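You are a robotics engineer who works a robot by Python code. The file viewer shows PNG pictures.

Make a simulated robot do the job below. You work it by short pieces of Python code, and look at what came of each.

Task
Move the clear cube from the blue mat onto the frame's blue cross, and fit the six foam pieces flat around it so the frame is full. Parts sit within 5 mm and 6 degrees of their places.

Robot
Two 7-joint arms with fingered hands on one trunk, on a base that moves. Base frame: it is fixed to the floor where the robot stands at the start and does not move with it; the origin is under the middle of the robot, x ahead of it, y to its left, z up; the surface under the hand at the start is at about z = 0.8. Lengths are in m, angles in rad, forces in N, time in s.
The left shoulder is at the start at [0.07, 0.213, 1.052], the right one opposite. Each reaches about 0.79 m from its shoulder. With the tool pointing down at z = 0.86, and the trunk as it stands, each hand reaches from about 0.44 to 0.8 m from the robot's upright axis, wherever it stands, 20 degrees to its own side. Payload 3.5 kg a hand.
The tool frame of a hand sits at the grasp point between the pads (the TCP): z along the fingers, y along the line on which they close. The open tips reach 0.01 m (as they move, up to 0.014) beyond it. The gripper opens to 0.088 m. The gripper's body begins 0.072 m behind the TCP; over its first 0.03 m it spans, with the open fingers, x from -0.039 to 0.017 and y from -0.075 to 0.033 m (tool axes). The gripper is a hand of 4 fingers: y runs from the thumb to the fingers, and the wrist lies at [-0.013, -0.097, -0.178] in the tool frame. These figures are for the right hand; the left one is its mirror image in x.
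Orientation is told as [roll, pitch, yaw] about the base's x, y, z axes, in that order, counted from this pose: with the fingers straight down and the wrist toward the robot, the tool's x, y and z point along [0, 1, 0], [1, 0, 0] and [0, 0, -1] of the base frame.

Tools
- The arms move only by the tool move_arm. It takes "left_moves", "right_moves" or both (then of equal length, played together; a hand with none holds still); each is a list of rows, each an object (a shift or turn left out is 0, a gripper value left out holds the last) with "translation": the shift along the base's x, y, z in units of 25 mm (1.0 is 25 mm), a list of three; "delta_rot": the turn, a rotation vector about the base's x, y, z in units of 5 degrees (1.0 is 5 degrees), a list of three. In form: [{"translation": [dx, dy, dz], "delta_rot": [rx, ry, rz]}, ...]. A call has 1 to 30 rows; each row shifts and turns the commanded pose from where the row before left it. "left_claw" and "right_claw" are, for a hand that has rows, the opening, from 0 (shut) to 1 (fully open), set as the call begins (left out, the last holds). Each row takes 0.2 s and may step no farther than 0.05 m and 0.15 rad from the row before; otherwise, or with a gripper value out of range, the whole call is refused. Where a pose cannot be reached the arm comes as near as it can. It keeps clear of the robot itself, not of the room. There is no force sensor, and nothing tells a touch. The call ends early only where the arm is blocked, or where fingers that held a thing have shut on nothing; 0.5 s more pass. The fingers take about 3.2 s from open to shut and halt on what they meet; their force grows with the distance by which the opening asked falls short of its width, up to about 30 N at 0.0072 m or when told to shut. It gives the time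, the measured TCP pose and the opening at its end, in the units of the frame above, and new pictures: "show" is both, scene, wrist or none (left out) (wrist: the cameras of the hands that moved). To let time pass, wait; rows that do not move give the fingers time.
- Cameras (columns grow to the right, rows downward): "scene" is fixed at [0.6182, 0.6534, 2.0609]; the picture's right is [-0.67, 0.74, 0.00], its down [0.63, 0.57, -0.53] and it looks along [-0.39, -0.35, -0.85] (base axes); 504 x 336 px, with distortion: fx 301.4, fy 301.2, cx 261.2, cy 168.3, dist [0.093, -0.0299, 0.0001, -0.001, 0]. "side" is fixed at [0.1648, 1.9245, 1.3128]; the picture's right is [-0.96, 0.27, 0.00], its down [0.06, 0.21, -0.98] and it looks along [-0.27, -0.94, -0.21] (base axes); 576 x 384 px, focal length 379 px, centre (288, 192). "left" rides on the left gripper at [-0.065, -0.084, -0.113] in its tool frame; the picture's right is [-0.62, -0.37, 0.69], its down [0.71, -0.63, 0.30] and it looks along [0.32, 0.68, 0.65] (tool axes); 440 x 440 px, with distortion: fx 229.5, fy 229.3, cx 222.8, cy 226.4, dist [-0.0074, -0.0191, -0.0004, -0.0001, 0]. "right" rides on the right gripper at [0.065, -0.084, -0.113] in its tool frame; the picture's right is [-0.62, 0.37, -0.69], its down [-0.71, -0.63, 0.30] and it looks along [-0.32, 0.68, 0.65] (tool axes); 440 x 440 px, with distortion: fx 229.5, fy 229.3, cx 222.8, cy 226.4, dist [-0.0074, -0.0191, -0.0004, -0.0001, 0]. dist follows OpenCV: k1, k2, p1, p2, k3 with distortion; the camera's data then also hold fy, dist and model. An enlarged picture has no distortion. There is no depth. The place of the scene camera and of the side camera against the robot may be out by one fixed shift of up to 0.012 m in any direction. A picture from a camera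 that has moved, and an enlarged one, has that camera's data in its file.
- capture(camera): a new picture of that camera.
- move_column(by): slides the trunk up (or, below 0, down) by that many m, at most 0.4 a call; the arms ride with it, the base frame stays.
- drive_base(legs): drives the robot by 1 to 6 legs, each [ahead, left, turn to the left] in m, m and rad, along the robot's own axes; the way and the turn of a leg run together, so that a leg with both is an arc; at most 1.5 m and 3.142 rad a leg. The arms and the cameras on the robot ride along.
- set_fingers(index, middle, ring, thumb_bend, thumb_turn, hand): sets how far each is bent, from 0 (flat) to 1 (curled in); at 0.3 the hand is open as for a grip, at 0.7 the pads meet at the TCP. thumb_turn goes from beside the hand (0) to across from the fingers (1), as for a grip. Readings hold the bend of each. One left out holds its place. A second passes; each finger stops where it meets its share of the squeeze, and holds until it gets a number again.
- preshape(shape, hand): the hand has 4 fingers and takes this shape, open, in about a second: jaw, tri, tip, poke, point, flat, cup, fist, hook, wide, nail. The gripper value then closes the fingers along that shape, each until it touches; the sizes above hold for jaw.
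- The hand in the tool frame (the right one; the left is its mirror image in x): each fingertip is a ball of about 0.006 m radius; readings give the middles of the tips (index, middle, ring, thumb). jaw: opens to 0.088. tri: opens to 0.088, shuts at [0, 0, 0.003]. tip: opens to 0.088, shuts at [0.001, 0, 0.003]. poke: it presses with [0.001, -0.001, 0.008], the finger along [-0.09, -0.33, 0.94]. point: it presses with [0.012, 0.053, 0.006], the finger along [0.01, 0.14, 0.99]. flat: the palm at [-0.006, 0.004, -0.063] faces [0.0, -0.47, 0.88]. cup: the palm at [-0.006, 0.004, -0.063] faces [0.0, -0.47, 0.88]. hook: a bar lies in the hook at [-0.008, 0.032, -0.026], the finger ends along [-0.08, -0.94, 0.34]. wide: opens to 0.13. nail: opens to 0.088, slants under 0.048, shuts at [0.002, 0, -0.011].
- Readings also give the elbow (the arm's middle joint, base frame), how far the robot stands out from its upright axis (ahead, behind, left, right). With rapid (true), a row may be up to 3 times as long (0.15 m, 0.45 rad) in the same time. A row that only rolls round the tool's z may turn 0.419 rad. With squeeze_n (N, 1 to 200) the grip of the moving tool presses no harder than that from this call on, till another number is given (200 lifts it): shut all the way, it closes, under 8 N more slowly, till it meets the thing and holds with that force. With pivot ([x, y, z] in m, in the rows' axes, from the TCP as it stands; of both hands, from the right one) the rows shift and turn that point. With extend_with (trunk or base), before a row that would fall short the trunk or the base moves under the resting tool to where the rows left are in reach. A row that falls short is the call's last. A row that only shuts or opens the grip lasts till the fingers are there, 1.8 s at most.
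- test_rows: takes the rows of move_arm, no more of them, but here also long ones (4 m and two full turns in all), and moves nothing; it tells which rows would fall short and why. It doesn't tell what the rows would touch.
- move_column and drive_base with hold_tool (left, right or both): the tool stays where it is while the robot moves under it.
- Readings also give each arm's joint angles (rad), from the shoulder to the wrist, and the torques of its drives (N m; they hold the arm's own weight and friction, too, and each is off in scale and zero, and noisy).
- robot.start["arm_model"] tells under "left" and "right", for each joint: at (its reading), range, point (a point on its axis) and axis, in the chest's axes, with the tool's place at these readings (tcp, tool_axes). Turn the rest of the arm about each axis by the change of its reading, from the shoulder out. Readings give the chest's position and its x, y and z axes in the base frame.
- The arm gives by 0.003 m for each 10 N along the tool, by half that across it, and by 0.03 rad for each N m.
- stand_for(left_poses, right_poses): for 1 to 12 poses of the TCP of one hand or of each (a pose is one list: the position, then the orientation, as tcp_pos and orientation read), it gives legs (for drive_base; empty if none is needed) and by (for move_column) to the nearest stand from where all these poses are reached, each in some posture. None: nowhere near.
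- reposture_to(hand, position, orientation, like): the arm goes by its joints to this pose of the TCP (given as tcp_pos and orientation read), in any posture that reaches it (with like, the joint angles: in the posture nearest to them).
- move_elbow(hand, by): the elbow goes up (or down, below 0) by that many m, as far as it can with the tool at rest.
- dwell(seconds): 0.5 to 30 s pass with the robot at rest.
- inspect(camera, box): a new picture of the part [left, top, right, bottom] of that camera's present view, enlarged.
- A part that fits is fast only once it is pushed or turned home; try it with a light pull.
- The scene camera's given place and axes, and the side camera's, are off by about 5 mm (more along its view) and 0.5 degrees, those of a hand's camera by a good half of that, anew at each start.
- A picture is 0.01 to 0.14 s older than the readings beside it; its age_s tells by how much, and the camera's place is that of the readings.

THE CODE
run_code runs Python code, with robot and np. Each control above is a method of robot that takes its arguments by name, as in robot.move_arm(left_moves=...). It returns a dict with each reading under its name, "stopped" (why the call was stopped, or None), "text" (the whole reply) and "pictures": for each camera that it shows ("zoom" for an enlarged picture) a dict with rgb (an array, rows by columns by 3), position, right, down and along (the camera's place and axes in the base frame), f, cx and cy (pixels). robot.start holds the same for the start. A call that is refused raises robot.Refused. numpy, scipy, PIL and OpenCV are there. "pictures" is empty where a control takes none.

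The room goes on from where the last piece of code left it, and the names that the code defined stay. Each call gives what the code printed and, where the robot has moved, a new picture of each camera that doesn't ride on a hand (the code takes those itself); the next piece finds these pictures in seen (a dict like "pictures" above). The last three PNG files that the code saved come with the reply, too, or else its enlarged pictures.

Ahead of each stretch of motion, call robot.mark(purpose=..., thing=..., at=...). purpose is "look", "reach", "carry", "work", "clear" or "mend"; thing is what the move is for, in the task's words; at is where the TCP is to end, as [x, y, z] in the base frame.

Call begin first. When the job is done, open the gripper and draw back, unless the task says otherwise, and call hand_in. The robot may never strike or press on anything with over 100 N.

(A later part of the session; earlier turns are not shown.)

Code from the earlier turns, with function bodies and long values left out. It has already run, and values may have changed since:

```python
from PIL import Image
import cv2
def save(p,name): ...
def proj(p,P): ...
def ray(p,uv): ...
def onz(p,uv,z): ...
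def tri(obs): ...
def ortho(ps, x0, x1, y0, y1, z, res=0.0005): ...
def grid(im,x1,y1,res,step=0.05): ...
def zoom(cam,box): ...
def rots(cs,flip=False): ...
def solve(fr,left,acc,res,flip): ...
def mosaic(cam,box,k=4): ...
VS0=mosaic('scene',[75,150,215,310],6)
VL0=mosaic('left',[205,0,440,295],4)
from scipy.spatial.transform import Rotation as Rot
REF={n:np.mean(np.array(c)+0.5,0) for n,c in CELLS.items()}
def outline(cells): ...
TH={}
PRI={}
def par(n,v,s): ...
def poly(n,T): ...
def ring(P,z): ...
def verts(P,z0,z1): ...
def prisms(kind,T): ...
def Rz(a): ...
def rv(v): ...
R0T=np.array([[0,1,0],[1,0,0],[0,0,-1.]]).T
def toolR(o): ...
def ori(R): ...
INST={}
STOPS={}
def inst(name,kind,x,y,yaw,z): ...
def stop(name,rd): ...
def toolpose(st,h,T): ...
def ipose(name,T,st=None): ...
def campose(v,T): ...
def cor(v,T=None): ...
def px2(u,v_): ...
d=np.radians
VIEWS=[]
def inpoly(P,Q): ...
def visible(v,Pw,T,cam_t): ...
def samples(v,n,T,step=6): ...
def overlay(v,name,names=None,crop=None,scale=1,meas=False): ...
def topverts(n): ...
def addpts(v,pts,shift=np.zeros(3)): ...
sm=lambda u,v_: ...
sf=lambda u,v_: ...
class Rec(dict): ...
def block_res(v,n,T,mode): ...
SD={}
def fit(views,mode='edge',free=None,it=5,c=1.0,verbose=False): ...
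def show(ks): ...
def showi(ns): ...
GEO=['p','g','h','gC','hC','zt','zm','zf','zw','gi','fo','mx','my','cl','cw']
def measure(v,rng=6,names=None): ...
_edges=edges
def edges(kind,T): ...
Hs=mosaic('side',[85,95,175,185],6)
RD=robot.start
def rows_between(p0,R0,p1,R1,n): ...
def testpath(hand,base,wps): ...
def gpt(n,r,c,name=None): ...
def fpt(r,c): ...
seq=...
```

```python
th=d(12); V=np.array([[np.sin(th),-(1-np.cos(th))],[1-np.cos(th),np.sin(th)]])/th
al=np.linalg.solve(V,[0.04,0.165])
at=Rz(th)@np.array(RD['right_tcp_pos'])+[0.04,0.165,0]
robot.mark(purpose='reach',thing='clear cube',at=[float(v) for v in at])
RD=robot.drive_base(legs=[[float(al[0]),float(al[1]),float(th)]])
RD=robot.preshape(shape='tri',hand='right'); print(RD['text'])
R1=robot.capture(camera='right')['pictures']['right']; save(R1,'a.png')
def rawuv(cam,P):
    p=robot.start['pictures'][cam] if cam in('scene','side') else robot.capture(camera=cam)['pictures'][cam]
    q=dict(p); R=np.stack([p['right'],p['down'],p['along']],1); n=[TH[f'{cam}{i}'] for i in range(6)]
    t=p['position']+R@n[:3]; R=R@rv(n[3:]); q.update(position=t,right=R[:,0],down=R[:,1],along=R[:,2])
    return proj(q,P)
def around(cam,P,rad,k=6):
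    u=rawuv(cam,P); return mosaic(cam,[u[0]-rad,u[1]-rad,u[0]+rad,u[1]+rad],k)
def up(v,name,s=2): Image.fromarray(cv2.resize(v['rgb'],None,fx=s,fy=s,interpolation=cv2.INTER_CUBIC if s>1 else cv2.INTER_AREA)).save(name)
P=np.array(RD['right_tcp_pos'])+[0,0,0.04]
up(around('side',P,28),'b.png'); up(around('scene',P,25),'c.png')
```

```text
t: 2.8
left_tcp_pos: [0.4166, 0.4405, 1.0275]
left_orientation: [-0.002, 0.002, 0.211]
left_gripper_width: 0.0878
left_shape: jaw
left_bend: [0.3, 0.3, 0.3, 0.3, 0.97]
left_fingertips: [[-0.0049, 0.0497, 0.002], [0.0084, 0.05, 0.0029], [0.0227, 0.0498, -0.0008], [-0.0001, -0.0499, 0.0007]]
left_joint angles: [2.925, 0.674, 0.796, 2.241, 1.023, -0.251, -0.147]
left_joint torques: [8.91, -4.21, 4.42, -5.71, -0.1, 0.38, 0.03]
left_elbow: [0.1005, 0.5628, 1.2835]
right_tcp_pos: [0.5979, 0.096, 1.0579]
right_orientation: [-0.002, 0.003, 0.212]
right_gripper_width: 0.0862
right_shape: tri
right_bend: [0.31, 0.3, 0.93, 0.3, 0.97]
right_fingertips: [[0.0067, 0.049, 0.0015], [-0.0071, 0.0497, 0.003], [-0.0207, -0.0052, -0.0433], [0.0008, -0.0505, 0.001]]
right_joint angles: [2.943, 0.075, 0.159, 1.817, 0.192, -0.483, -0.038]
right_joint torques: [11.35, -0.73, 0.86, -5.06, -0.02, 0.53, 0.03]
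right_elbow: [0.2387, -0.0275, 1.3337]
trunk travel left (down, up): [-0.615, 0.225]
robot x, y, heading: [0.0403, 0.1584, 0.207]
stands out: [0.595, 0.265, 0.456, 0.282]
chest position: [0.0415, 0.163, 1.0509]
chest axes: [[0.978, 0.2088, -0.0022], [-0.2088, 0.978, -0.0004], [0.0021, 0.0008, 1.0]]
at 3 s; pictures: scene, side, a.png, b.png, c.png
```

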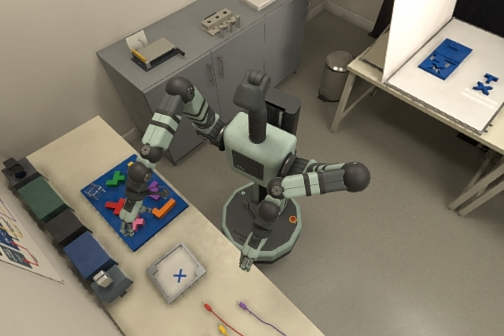

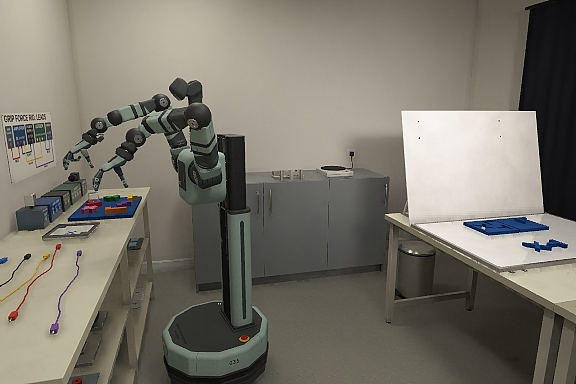

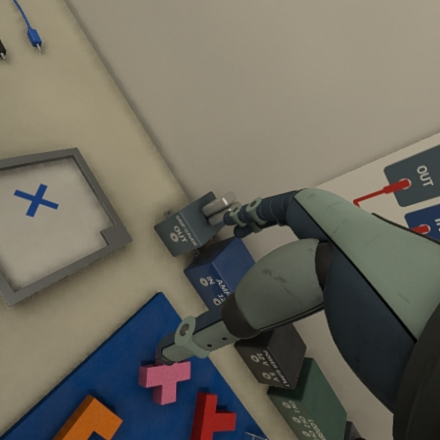

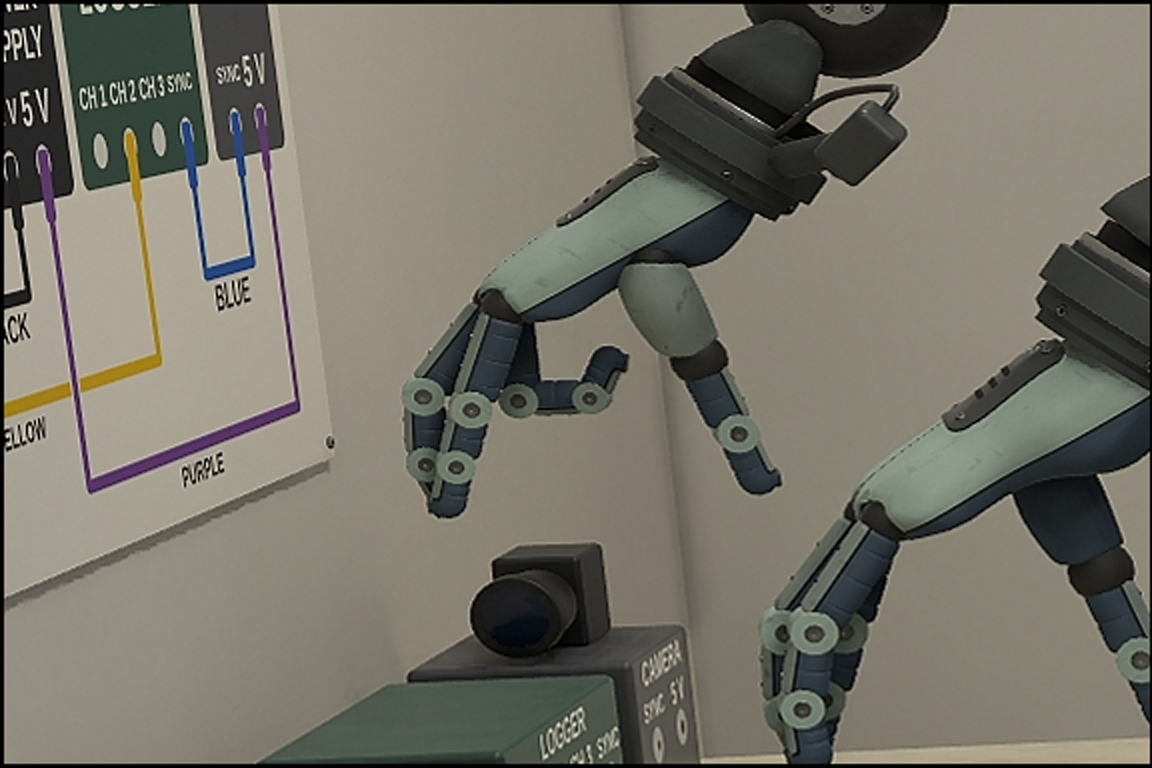

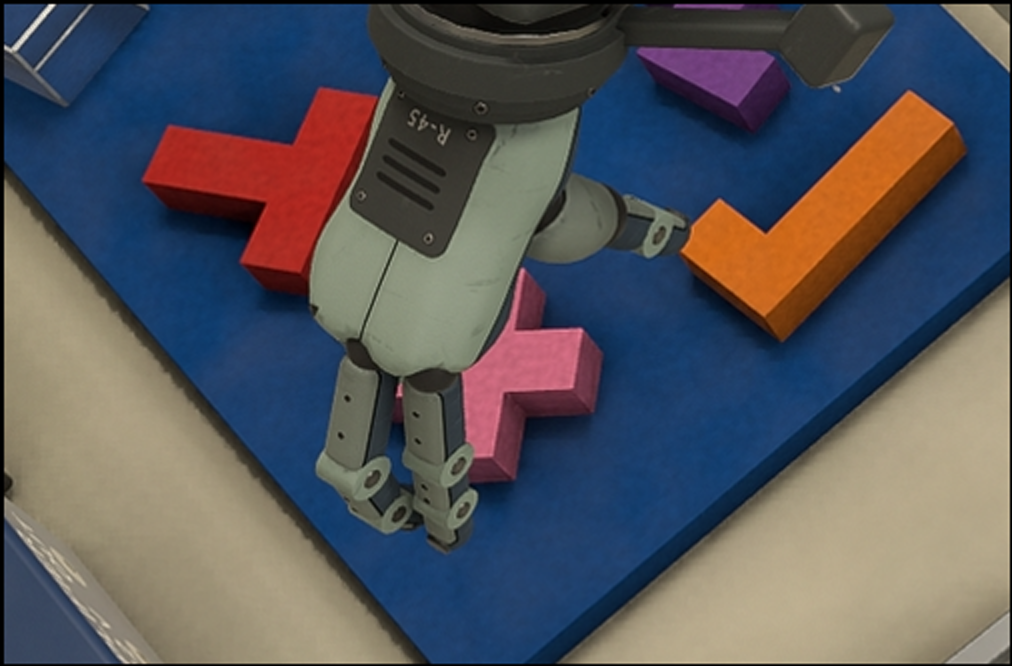

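```python
for i,s_ in enumerate((0.001,0.001,0.002)): par(f'od{i}',0,s_)
def toolpose(st,h,T):
    R,t=STOPS[st,h]; n=[T[f'{st}{h}n{i}'] for i in range(6)]
    R,t=rv(n[3:])@R,t+n[:3]
    if st=='s0': D=Rz(T['od2']); R=D@R; t=D@t+[T['od0'],T['od1'],0]
    return R,t
def handballs(rd):
    i,m,r,t=[np.array(x) for x in rd['right_fingertips']]; B=[]
    def chain(pts):
        for (a,ra),(b,rb) in zip(pts[:-1],pts[1:]):
            for s in np.linspace(0,1,10): B.append((np.array(a)*(1-s)+np.array(b)*s,ra*(1-s)+rb*s))
    tb=np.array([0.006,-0.018,-0.078])
    chain([(t,0.0085),(t*0.75+tb*0.25,0.012),(t*0.45+tb*0.55,0.014),(t*0.2+tb*0.8,0.019),(tb,0.02)])
    chain([(i,0.0085),([0.011,max(i[1]*0.6+0.012,i[1]-0.008),-0.027],0.012),([0.012,0.026,-0.062],0.013)])
    chain([(m,0.0085),([-0.007,m[1]*0.6+0.026,-0.027],0.012),([-0.008,0.028,-0.062],0.013)])
    chain([(r,0.0085),([-0.022,0.0,-0.027],0.009),([-0.024,0.022,-0.027],0.01),([-0.027,0.022,-0.064],0.012)])
    for x in (0.004,-0.022): chain([([x,0.022,-0.07],0.017),([x,-0.03,-0.1],0.022)])
    return B
def handmask(v,rd):
    c=cor(v); R,t=toolpose(v['st'],'right',TH); M=np.zeros(v['rgb'].shape[:2],np.uint8); B=handballs(rd)
    if v['cam']!='right':
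        B+=[(np.array([-0.013,-0.045,-0.11])*(1-s)+s*np.array([-0.013,-0.097,-0.178]),0.045) for s in np.linspace(0,1,5)]
        B+=[(np.array([0.0,-0.06,-0.12])*(1-s)+s*np.array([0.07,-0.092,-0.12]),0.018) for s in np.linspace(0,1,6)]
    an=np.linspace(0,2*np.pi,16,endpoint=False)
    for p,r in B:
        P=R@p+t; D=P-c['position']; D/=np.linalg.norm(D); a=np.cross(D,c['down']); a/=np.linalg.norm(a); b=np.cross(D,a)
        Q=P+r*(np.cos(an)[:,None]*a+np.sin(an)[:,None]*b)
        if ((Q-c['position'])@c['along']).min()<0.005: continue
        cv2.fillConvexPoly(M,np.clip(proj(c,Q),-1e4,1e4).astype(np.int32),1)
    v['mask']=M>0
CUR=[n for n in INST]; NS=[0]
def newstop():
    NS[0]+=1; st='s%d'%NS[0]; stop(st,RD); return st
def addview(st,cam,box,k):
    v=mosaic(cam,box,k); v['st']=st; v['inst']=list(CUR); handmask(v,RD); VIEWS.append(v); return v
def bbox(cam,names,st,pad=8):
    P=[]
    for n in names:
        R,t=ipose(n,TH,st); P.append(edges(INST[n]['kind'],TH).reshape(-1,3)@R.T+t)
    u=rawuv(cam,np.concatenate(P)); return [*(u.min(0)-pad),*(u.max(0)+pad)]
def refine(vs,sched=((10,5),(5,2.5),(3,1.5),(2,1)),free=None,allv=True,names=None):
    for k,(rng,c) in enumerate(sched):
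        for v in vs: measure(v,rng,names)
        fit(VIEWS if allv else vs,c=c,free=free,it=3)
    for v in vs: print(v['st'],v['cam'],' '.join('%s:%d/%.2f'%(n,len(v['m'][n][0]),np.median(np.abs(block_res(v,n,TH,'edge')))) for n in v['m']))
st=newstop(); v1=addview(st,'right',[0,135,290,440],3); v2=addview(st,'left',bbox('left',['frame'],st),4)
refine([v1,v2]); show(GEO); show([f'right{i}' for i in range(6)]+['od0','od1','od2']); show([f'{s}rightn{i}' for s in('s0','s1') for i in range(6)]); showi(['frame','C0'])
overlay(v1,'a.png'); overlay(v2,'b.png')
```

```text
s1 right X0:101/0.14 T0:113/0.12 L0:104/0.13 C0:9/0.86 frame:373/0.29 mat:96/0.10
s1 left frame:388/0.17
p=23.97±0.09  g=0.53±0.03  h=23.51±0.12  gC=1.16±0.16  hC=46.98±0.50  zt=803.92±2.41  zm=820.82±2.37  zf=813.94±2.38  zw=822.83±2.36  gi=-0.88±0.09  fo=83.65±0.30  mx=139.57±0.49  my=199.55±0.71  cl=24.88±0.12  cw=4.22±0.04
right0=3.02±2.06  right1=0.19±2.04  right2=0.21±2.07  right3=-1.20±2.06  right4=-5.84±1.69  right5=-0.20±1.87  od0=-0.31±0.68  od1=-0.61±0.82  od2=-0.81±1.11
s0rightn0=-0.02±0.37  s0rightn1=-0.18±0.36  s0rightn2=0.55±0.31  s0rightn3=-0.56±1.18  s0rightn4=1.03±1.28  s0rightn5=-0.52±1.22  s1rightn0=0.00±0.36  s1rightn1=0.15±0.36  s1rightn2=-0.51±0.31  s1rightn3=1.02±1.18  s1rightn4=-0.32±1.30  s1rightn5=0.64±1.20
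frame x 0.6145 y 0.2241 yaw -5.06
C0 x 0.6300 y -0.2912 yaw 17.51
at 3 s; pictures: a.png, b.png
```

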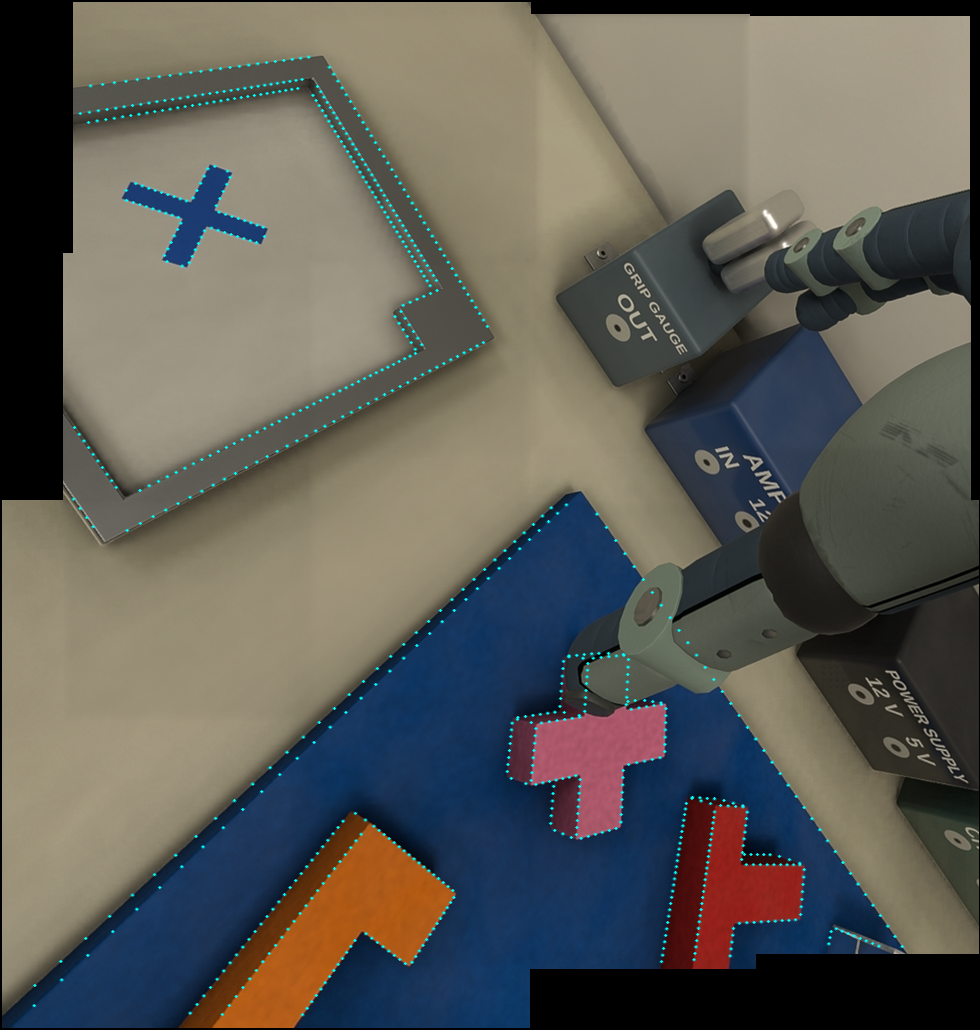

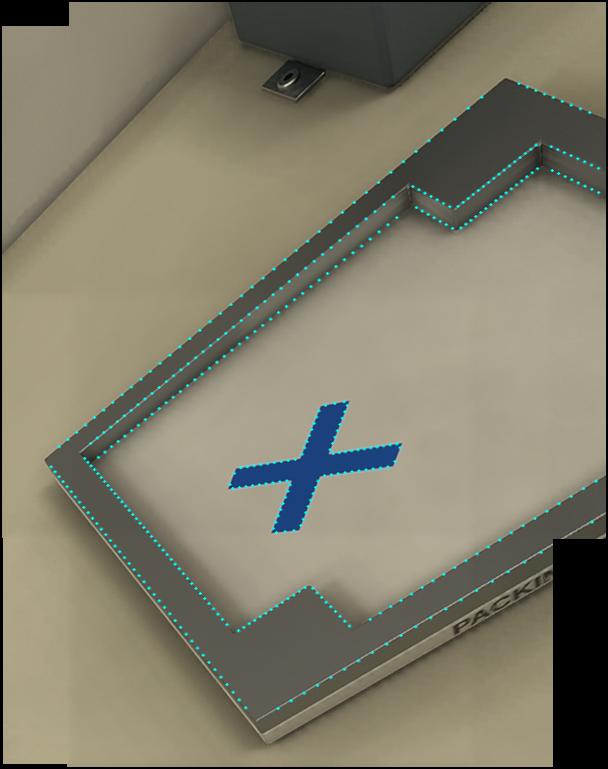

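```python
def tipsover(v,name,rd,scale=3,hand='right',padpx=40):
    c=cor(v); R,t=toolpose(v['st'],hand,TH); im=cv2.resize(v['rgb'],None,fx=scale,fy=scale,interpolation=cv2.INTER_CUBIC); im=np.clip(255*(im/255.)**0.65,0,255).astype(np.uint8); U=[]
    an=np.linspace(0,2*np.pi,30,endpoint=False)
    for j in (0,1,3):
        P=R@np.array(rd[hand+'_fingertips'][j])+t; D=P-c['position']; D/=np.linalg.norm(D); a=np.cross(D,c['down']); a/=np.linalg.norm(a); b=np.cross(D,a)
        uv=proj(c,P+0.006*(np.cos(an)[:,None]*a+np.sin(an)[:,None]*b)); U.append(uv)
        for u in uv: cv2.circle(im,(int(u[0]*scale),int(u[1]*scale)),1,(255,255,0),-1)
    U=np.concatenate(U); l,t_=np.maximum(U.min(0)-padpx,0).astype(int)*scale; r,b=(U.max(0)+padpx).astype(int)*scale
    Image.fromarray(im[t_:b,l:r]).save(name)
tipsover(v1,'a.png',RD,2)
P=np.array(RD['right_tcp_pos'])
vs_=around('side',P,28); vs_['st']='s1'; tipsover(vs_,'b.png',RD,5,padpx=25)
vc_=around('scene',P,25); vc_['st']='s1'; tipsover(vc_,'c.png',RD,4,padpx=25)
```

```text
at 3 s; pictures: a.png, b.png, c.png
```

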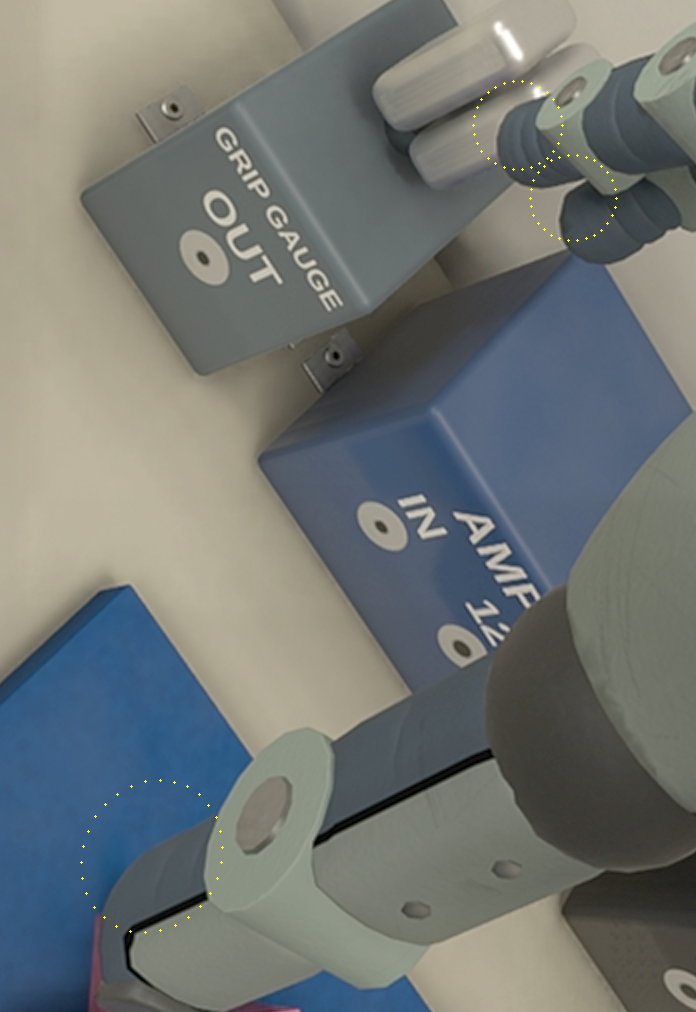

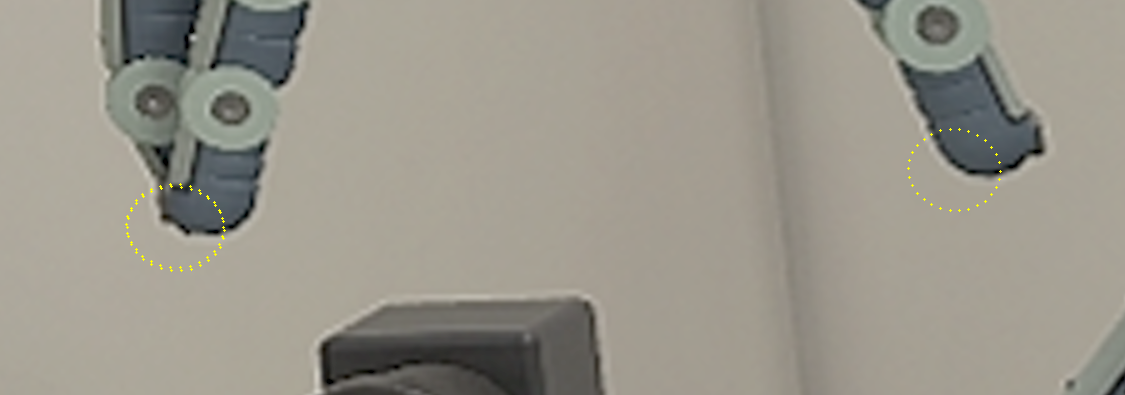

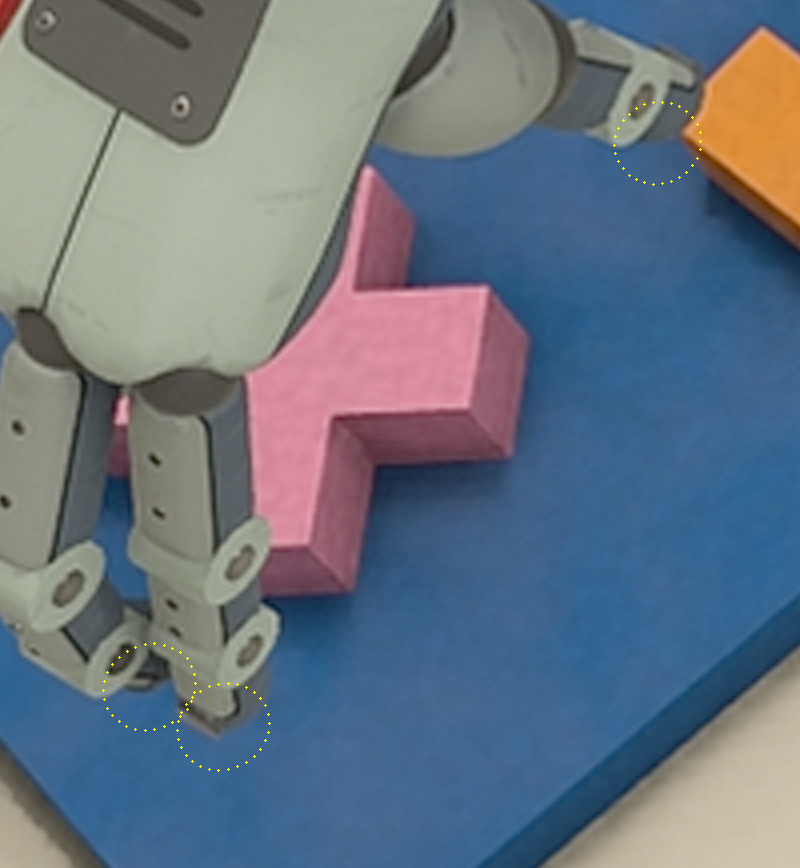

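```python
def addtips(v,rd,offs,scale,sig=0.0008):
    c=cor(v); R,t=toolpose(v['st'],'right',TH); P=np.array([rd['right_fingertips'][j] for j in offs]); Pw=P@R.T+t
    uv=proj(c,Pw)+np.array(list(offs.values()))/scale; s=sig*v['f']/((Pw-c['position'])@c['along'])
    v['tips']=(P,uv,s)
_block=block_res
def block_res(v,n,T,mode):
    if n!='_tips': return _block(v,n,T,mode)
    P,uv,s=v['tips']; Rc,tc=campose(v,T); R,t=toolpose(v['st'],'right',T); Q=(P@R.T+t-tc)@Rc
    return ((Q[:,:2]/Q[:,2:]*v['f']+[v['cx'],v['cy']]-uv)/s[:,None]).ravel()
def fit(views,mode='edge',free=None,it=5,c=1.0,verbose=False):
    global COV
    blocks=[]
    for v in views:
        ns=[n for n in v.get('m',{}) if n in v['inst']]+(['_tips'] if 'tips' in v else [])
        for n in ns:
            T=Rec(TH); block_res(v,n,T,mode); ks=[k for k in T.used if free is None or free(k)]
            if ks: blocks.append((v,n,ks))
    keys=sorted({k for b in blocks for k in b[2]}); ix={k:i for i,k in enumerate(keys)}
    for _ in range(it):
        H=np.diag([1/PRI[k][1]**2 for k in keys]); g=np.array([(TH[k]-PRI[k][0])/PRI[k][1]**2 for k in keys])
        for v,n,ks in blocks:
            r=block_res(v,n,TH,mode); J=np.zeros((len(r),len(ks)))
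            for j,k in enumerate(ks):
                o=TH[k]; TH[k]=o+1e-6; J[:,j]=(block_res(v,n,TH,mode)-r)/1e-6; TH[k]=o
            w=np.ones(len(r)) if n=='_tips' else v['m'][n][1]/(1+(r/c)**2)**(2 if c<=2 else 1)
            ii=[ix[k] for k in ks]; H[np.ix_(ii,ii)]+=J.T@(J*w[:,None]); g[ii]+=J.T@(w*r)
        dx=-np.linalg.solve(H,g)
        for k in keys: TH[k]+=dx[ix[k]]
    Cv=np.linalg.inv(H); COV=(keys,Cv)
    for k in keys: SD[k]=np.sqrt(Cv[ix[k],ix[k]])
addtips(v1,RD,{0:(23,18),1:(30,22),3:(23,69)},2)
addtips(vs_,RD,{0:(32,-37),3:(30,-40)},5); addtips(vc_,RD,{0:(3,-32),3:(5,-43)},4,0.0015)
vs_['inst']=[];vc_['inst']=[]; VIEWS+= [vs_,vc_]
fit(VIEWS)
show(GEO); show([f'right{i}' for i in range(6)]+['od0','od1','od2']);show([f'left{i}' for i in range(6)]); showi(CUR)
for v in (v1,vs_,vc_): print(np.round(block_res(v,'_tips',TH,'edge'),1))
tipsover(v1,'a.png',RD,2)
```

```text
p=24.00±0.07  g=0.53±0.03  h=23.54±0.10  gC=1.19±0.16  hC=47.00±0.49  zt=798.93±1.03  zm=815.83±0.95  zf=808.97±0.97  zw=817.86±0.95  gi=-0.89±0.09  fo=83.76±0.23  mx=139.72±0.39  my=199.76±0.56  cl=24.91±0.11  cw=4.22±0.04
right0=0.00±0.47  right1=-2.38±0.52  right2=5.31±0.69  right3=0.26±1.88  right4=-6.33±1.59  right5=-1.39±1.72  od0=-0.32±0.65  od1=-0.37±0.77  od2=-0.70±1.09
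left0=1.49±0.96  left1=1.38±0.99  left2=6.67±0.88  left3=-2.38±1.91  left4=-1.11±1.55  left5=-0.29±1.79
X0 x 0.6079 y -0.0491 yaw 45.26
T0 x 0.6143 y -0.1648 yaw 32.68
L0 x 0.4904 y -0.0086 yaw 186.11
W0 x 0.4643 y -0.1087 yaw 194.44
Y0 x 0.4420 y -0.2628 yaw 4.36
F0 x 0.5401 y -0.2813 yaw 42.78
C0 x 0.6345 y -0.2887 yaw 17.56
frame x 0.6179 y 0.2272 yaw -4.94
mat x 0.5401 y -0.1571 yaw -1.04
[ 0.2  0.3 -0.9 -0.1 -0.3 -0.7]
[-0.1 -0.2 -0.3  0.6]
[-0.4 -1.1 -0.5  0.2]
at 3 s; pictures: a.png
```

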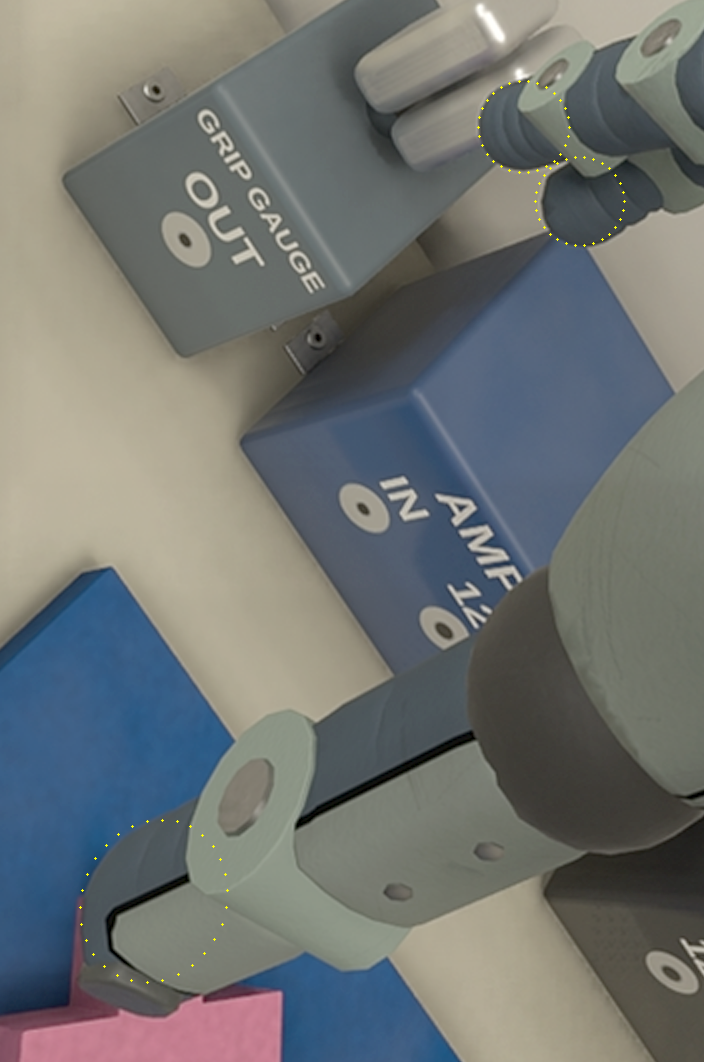

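```python
CMD=dict(p=np.array(RD['right_tcp_pos'],float),R=toolR(RD['right_orientation']))
LOG=[]
def yawR(a): return Rz(d(a))@R0T
def plan(wps,v=0.04,w=0.12,blend=0.02,nmin=2,ease=True):
    # wps: (position, R or yaw in degrees[, speed factor]); corners rounded; eased at both ends
    S=[np.r_[CMD['p'],ori(CMD['R'])]];F=[]
    for q in wps:
        o=np.array([0,0,d(q[1])]) if np.isscalar(q[1]) else ori(q[1]); S.append(np.r_[q[0],o]); F.append(q[2] if len(q)>2 else 1)
    S=np.array(S); Ls=np.maximum(np.linalg.norm(np.diff(S[:,:3],axis=0),axis=1),1e-6); P=[S[0]];Fs=[]
    for i in range(len(S)-1):
        a=P[-1]
        if i<len(S)-2:
            b=min(blend,Ls[i]*0.5,Ls[i+1]*0.5); e=S[i+1]+(S[i]-S[i+1])*b/Ls[i]; f=S[i+1]+(S[i+2]-S[i+1])*b/Ls[i+1]
        else: e=S[i+1]
        for s in np.linspace(0,1,41)[1:]: P.append(a+(e-a)*s);Fs.append(F[i])
        if i<len(S)-2:
            for s in np.linspace(0,1,21)[1:]: P.append((1-s)**2*e+2*s*(1-s)*S[i+1]+s*s*f);Fs.append(min(F[i],F[i+1],0.5))
    P=np.array(P); D=np.diff(P,axis=0)
    dt=np.maximum(np.linalg.norm(D[:,:3],axis=1)/v/np.array(Fs),np.linalg.norm(D[:,3:],axis=1)/w)+1e-9
    T=np.r_[0,np.cumsum(dt)]; n=max(nmin,int(np.ceil(T[-1]+(1.8 if ease else 0))))
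    st=np.minimum(1,np.minimum(np.arange(n)+0.9,n-np.arange(n)-0.1)/2.6) if ease else np.ones(n)
    tt=np.r_[0,np.cumsum(st)]/st.sum()*T[-1]
    Q=np.stack([np.interp(tt,T,P[:,j]) for j in range(6)],1); Q[-1]=S[-1]
    rows=[{'translation':[float(x) for x in (b[:3]-a[:3])/0.025],'delta_rot':[float(x) for x in np.degrees(Rot.from_matrix(toolR(b[3:])@toolR(a[3:]).T).as_rotvec())/5]} for a,b in zip(Q[:-1],Q[1:])]
    return rows,Q
def report():
    e=np.array(RD['right_tcp_pos'])-CMD['p']; er=Rot.from_matrix(toolR(RD['right_orientation'])@CMD['R'].T).as_rotvec()
    print('t',RD['t'],'stopped',RD['stopped'],'tcp',RD['right_tcp_pos'],np.round(np.degrees(RD['right_orientation']),2),'err mm',np.round(e*1000,1),'deg',np.round(np.degrees(er),2),'w',RD['right_gripper_width'])
    print('  tips',RD['right_fingertips'],'q',RD['right_joint angles'],'tq',RD['right_joint torques'],'chest z',RD['chest position'][2])
def go(wps,claw=None,squeeze=None,test=False,**kw):
    global RD
    rows,Q=plan(wps,**kw); a={}
    if len(rows)>8 or test:
        tx=robot.test_rows(right_moves=rows[:30])['text'].split('\n')[0]
        if test or 'every row' not in tx: print(len(rows),tx)
        if test: return
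        assert 'every row' in tx
    assert len(rows)<=30,len(rows)
    if claw is not None: a['right_claw']=float(claw)
    if squeeze is not None: a['squeeze_n']=squeeze
    RD=robot.move_arm(right_moves=rows,**a); CMD['p']=Q[-1,:3].copy(); CMD['R']=toolR(Q[-1,3:]); LOG.append((dict(CMD),RD)); report()
def grip(claw,squeeze=None,n=1):
    global RD
    a={} if squeeze is None else {'squeeze_n':squeeze}
    RD=robot.move_arm(right_moves=[{'translation':[0,0,0]}]*n,right_claw=float(claw),**a); LOG.append((dict(CMD),RD)); report()
def mark(p,t,at): robot.mark(purpose=p,thing=t,at=[round(float(x),4) for x in at])
cx,cy,ca=TH['C0x'],TH['C0y'],np.degrees(TH['C0a'])
mark('reach','clear cube',[cx,cy,0.855])
go([([cx,cy,0.94],ca),([cx,cy,0.885],ca,0.5)],claw=0.75,blend=0.05)
st=newstop(); v1=addview(st,'right',[0,100,330,440],3); v2=addview(st,'right',bbox('right',['C0'],st),4); v2['inst']=['C0']; v1['skip']=['C0']
refine([v1,v2]); show(GEO); show([f'{st}rightn{i}' for i in range(6)]); showi(['C0'])
overlay(v1,'a.png',scale=0.7); overlay(v2,'b.png',scale=1.5)
```

```text
t 6.8 stopped None tcp [0.6325, -0.2901, 0.8867] [ 0.34  0.29 17.48] err mm [-2.  -1.4  1.7] deg [ 0.24  0.38 -0.08] w 0.0673
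  tips [[0.0076, 0.0387, 0.0023], [-0.0067, 0.0389, 0.0026], [-0.0203, -0.0059, -0.047], [-0.0006, -0.0404, 0.0021]] q [2.684, 0.841, -0.49, 1.368, -0.183, -0.553, -0.922] tq [11.07, -11.84, 3.29, -3.74, -0.54, 0.22, 0.07] chest z 1.0527
s2 right T0:155/0.13 F0:117/0.24 mat:16/1.26
s2 right C0:100/0.83
p=23.95±0.04  g=0.52±0.02  h=23.47±0.08  gC=1.21±0.11  hC=46.98±0.40  zt=799.47±0.72  zm=816.35±0.63  zf=809.47±0.66  zw=818.37±0.66  gi=-0.89±0.09  fo=83.57±0.13  mx=139.35±0.20  my=199.31±0.28  cl=24.85±0.10  cw=4.22±0.04
s2rightn0=0.18±0.36  s2rightn1=-0.13±0.37  s2rightn2=0.07±0.30  s2rightn3=-0.08±1.33  s2rightn4=-0.10±1.37  s2rightn5=-0.79±1.21
C0 x 0.6335 y -0.2874 yaw 17.37
at 7 s; pictures: scene, side, a.png, b.png
```

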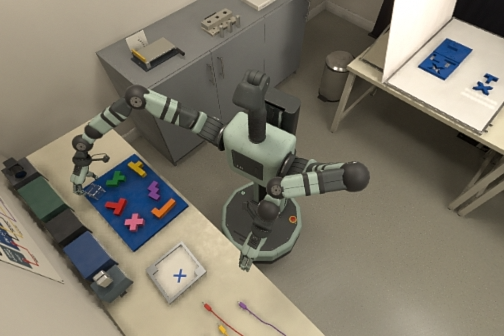

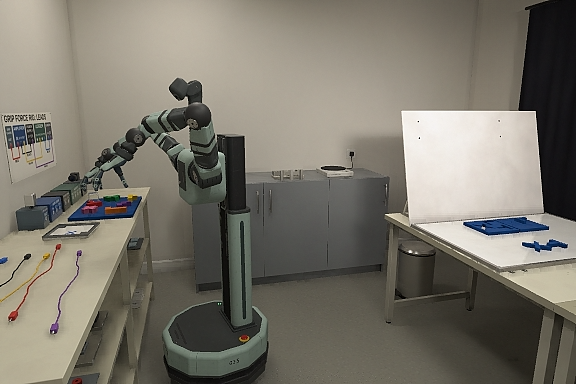

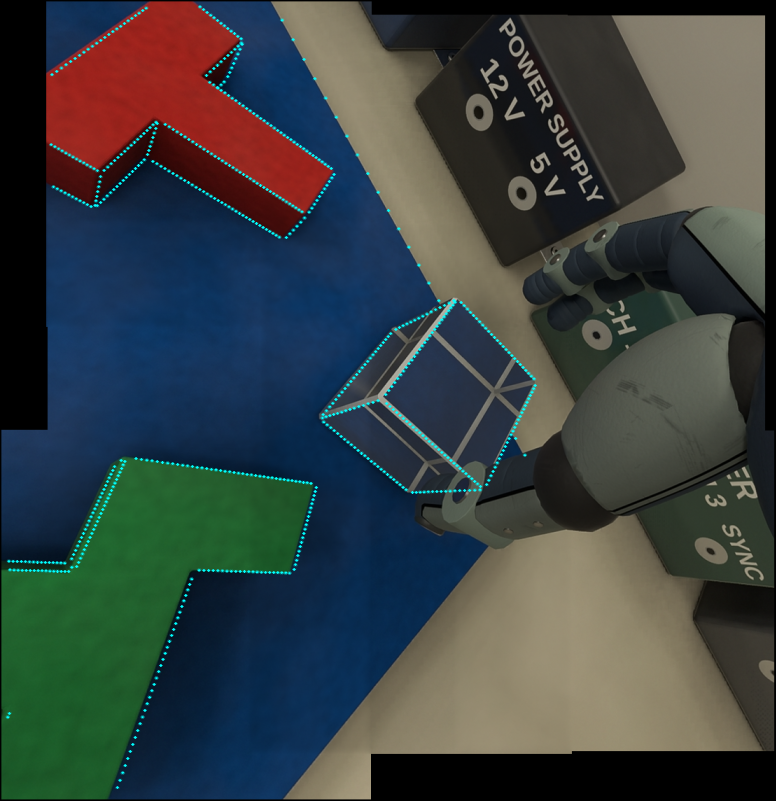

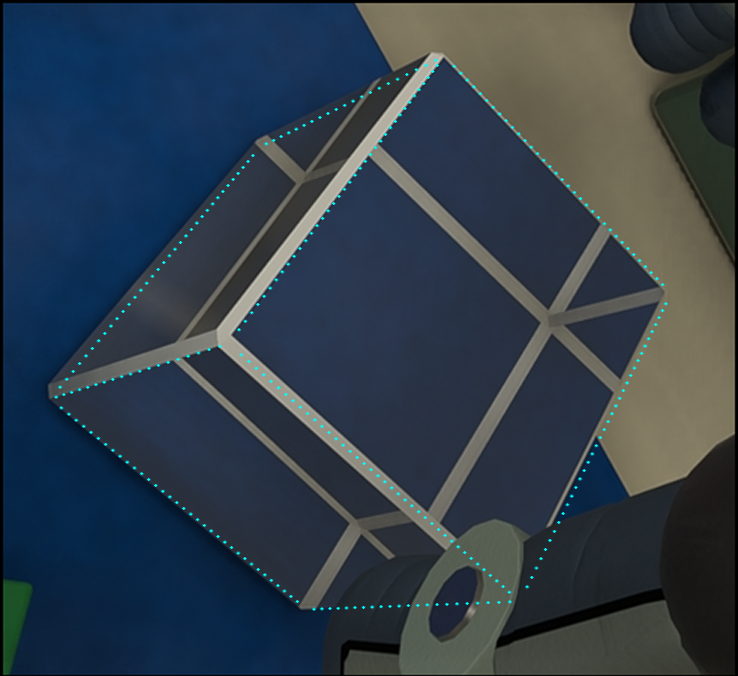

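```python
par('bv',0.0012,0.001); TH['gC']=0.0005; TH['hC']=0.047; PRI['gC']=(0.0005,0.001); PRI['hC']=(0.047,0.002)
CE=[];CN=[]
for a in range(3):
    for sa in(1,-1):
        for b in range(3):
            if b==a: continue
            for sb in (1,-1):
                I3=np.eye(3); CE.append((I3[a]*sa,I3[b]*sb,I3[3-a-b])); CN.append((I3[a]*sa,(I3[a]*sa+I3[b]*sb)/2**.5))
CE=np.array(CE);CN=np.array(CN)
def edges(kind,T):
    if kind=='C':
        hs=np.array([T['p']-T['gC']]*2+[T['hC']/2]); hb=hs-T['bv']; m=CE[:,0]*hs+CE[:,1]*hb+[0,0,hs[2]]
        return np.stack([m-CE[:,2]*hb,m+CE[:,2]*hb],1)
    E=_edges(kind,T)
    if kind=='frame': E[-12:]+=[T['cx'],T['cy'],0]
    return E
_samples=samples
def samples(v,n,T,step=6):
    if INST[n]['kind']!='C': return _samples(v,n,T,step)
    if 'ok' not in v: v['ok']=cv2.erode(v['valid'].astype(np.uint8),np.ones((15,15),np.uint8))>0
    w=dict(v); w['inst']=[m for m in v['inst'] if m!=n]; s=_samples(w,n,T,step)
    if s is None: return None
    R,t=ipose(n,T,v['st']); D=(campose(v,T)[1]-s[4])@R; D/=np.linalg.norm(D,axis=1,keepdims=True)
    ok=np.einsum('ijk,ik->ij',CN[s[0]],D).max(1)>0.02
    return tuple(a[ok] for a in s) if ok.any() else None
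for v in VIEWS:
    if v is not v2: v.get('m',{}).pop('C0',None)
TH['C0x']=0.6333;TH['C0y']=-0.2870
refine([v2],((5,2.5),(4,2),(3,1.5),(2,1))); show(['gC','hC','bv']); showi(['C0'])
overlay(v2,'b.png',scale=2)
```

```text
s2 right C0:352/0.09
gC=0.49±0.13  hC=47.18±0.40  bv=1.25±0.09
C0 x 0.6333 y -0.2866 yaw 16.95
at 7 s; pictures: b.png
```

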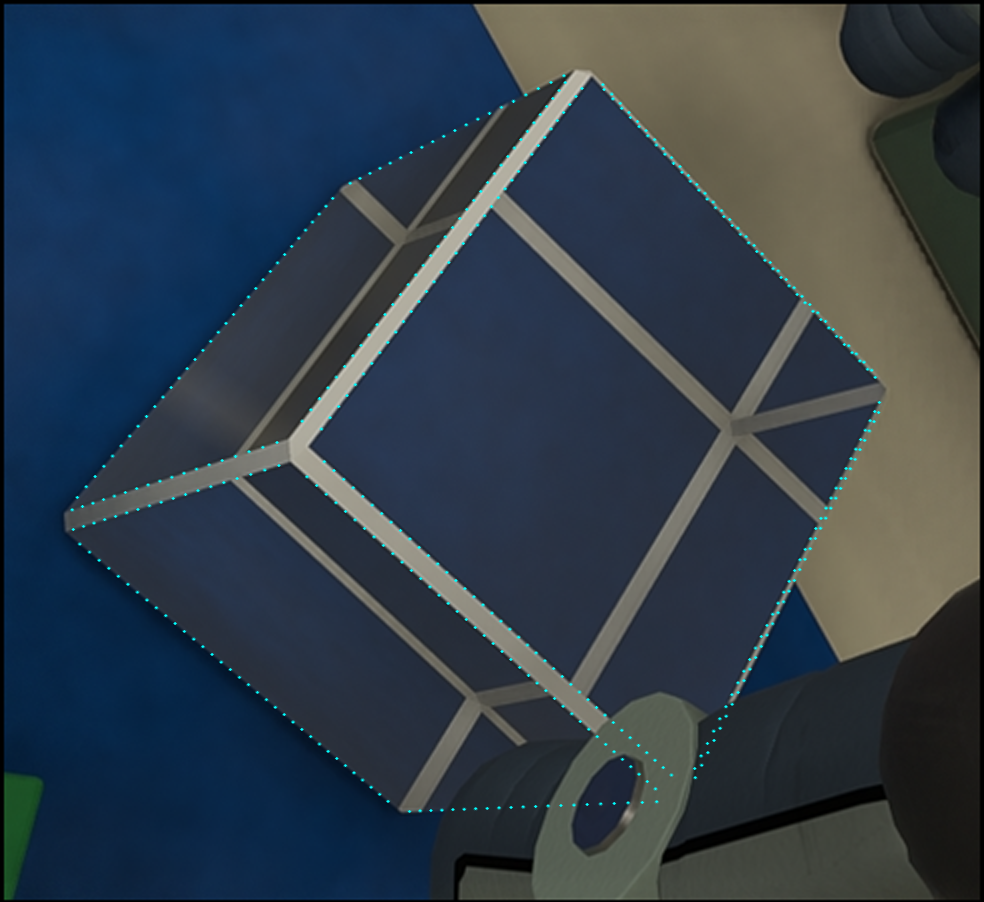

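```python
OFF=dict(p=np.zeros(3),R=np.eye(3))
def setoff(st):
    R,t=toolpose(st,'right',TH); OFF['p']=CMD['p']-t; OFF['R']=CMD['R']@R.T
def A(p,R,f=1):
    if np.isscalar(R): R=yawR(R)
    return (np.array(p)+OFF['p'],OFF['R']@R,f)
setoff(st)
cx,cy,ca=TH['C0x'],TH['C0y'],np.degrees(TH['C0a'])
pg=np.array([cx,cy,0.858])+yawR(ca)@[0,0.0005,0]
go([A(pg,ca,0.4)])
grip(0,squeeze=12)
def hold(name,src,st,sig=(0.003,0.06)):
    R,t=toolpose(st,'right',TH); Ro,to=ipose(src,TH,st)
    INST[name]=dict(kind=INST[src]['kind'],hand='right',R=R.T@Ro,t=R.T@(to-t))
    for i in range(6): par(f'{name}{i}',0,sig[0] if i<3 else sig[1])
    CUR[CUR.index(src)]=name
def showh(n,st):
    R,t=ipose(n,TH,st); Rt,tt=toolpose(st,'right',TH)
    print(n,'world',np.round(t,4),np.round(Rot.from_matrix(R).as_euler('xyz',degrees=True),2),'| in tool',np.round(Rt.T@(t-tt)*1000,2),np.round(Rot.from_matrix(R0T@Rt.T@R).as_euler('xyz',degrees=True),2),'sd',np.round([SD.get(f'{n}{i}',0)*(1000 if i<3 else 57.3) for i in range(6)],2))
st=newstop(); hold('Ch_','C0',st)
v1=addview(st,'right',[0,100,330,440],3); v2=addview(st,'right',bbox('right',['Ch_'],st),4); v2['inst']=['Ch_']; v1['skip']=['Ch_']
refine([v1]); overlay(v2,'a.png',scale=1.5)
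up(around('side',np.array(RD['right_tcp_pos']),20),'b.png')
```

```text
t 8.1 stopped None tcp [0.6327, -0.2851, 0.858] [-0.23 -0.46 16.96] err mm [-3.  -0.1  1.7] deg [ 0.16 -0.14 -0.12] w 0.0673
  tips [[0.0076, 0.0387, 0.0023], [-0.0067, 0.0389, 0.0026], [-0.0203, -0.0059, -0.047], [-0.0006, -0.0404, 0.0021]] q [2.628, 0.869, -0.471, 1.4, -0.199, -0.461, -0.939] tq [10.87, -10.75, 3.5, -3.84, -0.72, 0.25, 0.04] chest z 1.0527
t 10.0 stopped None tcp [0.6338, -0.2859, 0.8584] [-0.23 -0.46 16.96] err mm [-1.9 -0.9  2.1] deg [ 0.16 -0.14 -0.12] w 0.0405
  tips [[0.007, 0.0237, 0.0027], [-0.0077, 0.0241, 0.0027], [-0.0206, -0.0062, -0.0493], [0.0, -0.0311, 0.0029]] q [2.628, 0.869, -0.469, 1.398, -0.199, -0.463, -0.937] tq [10.98, -11.69, 3.89, -4.0, -0.68, 0.2, 0.06] chest z 1.0527
s3 right T0:231/0.21 F0:216/0.17 mat:14/0.15
at 10 s; pictures: scene, side, a.png, b.png
```

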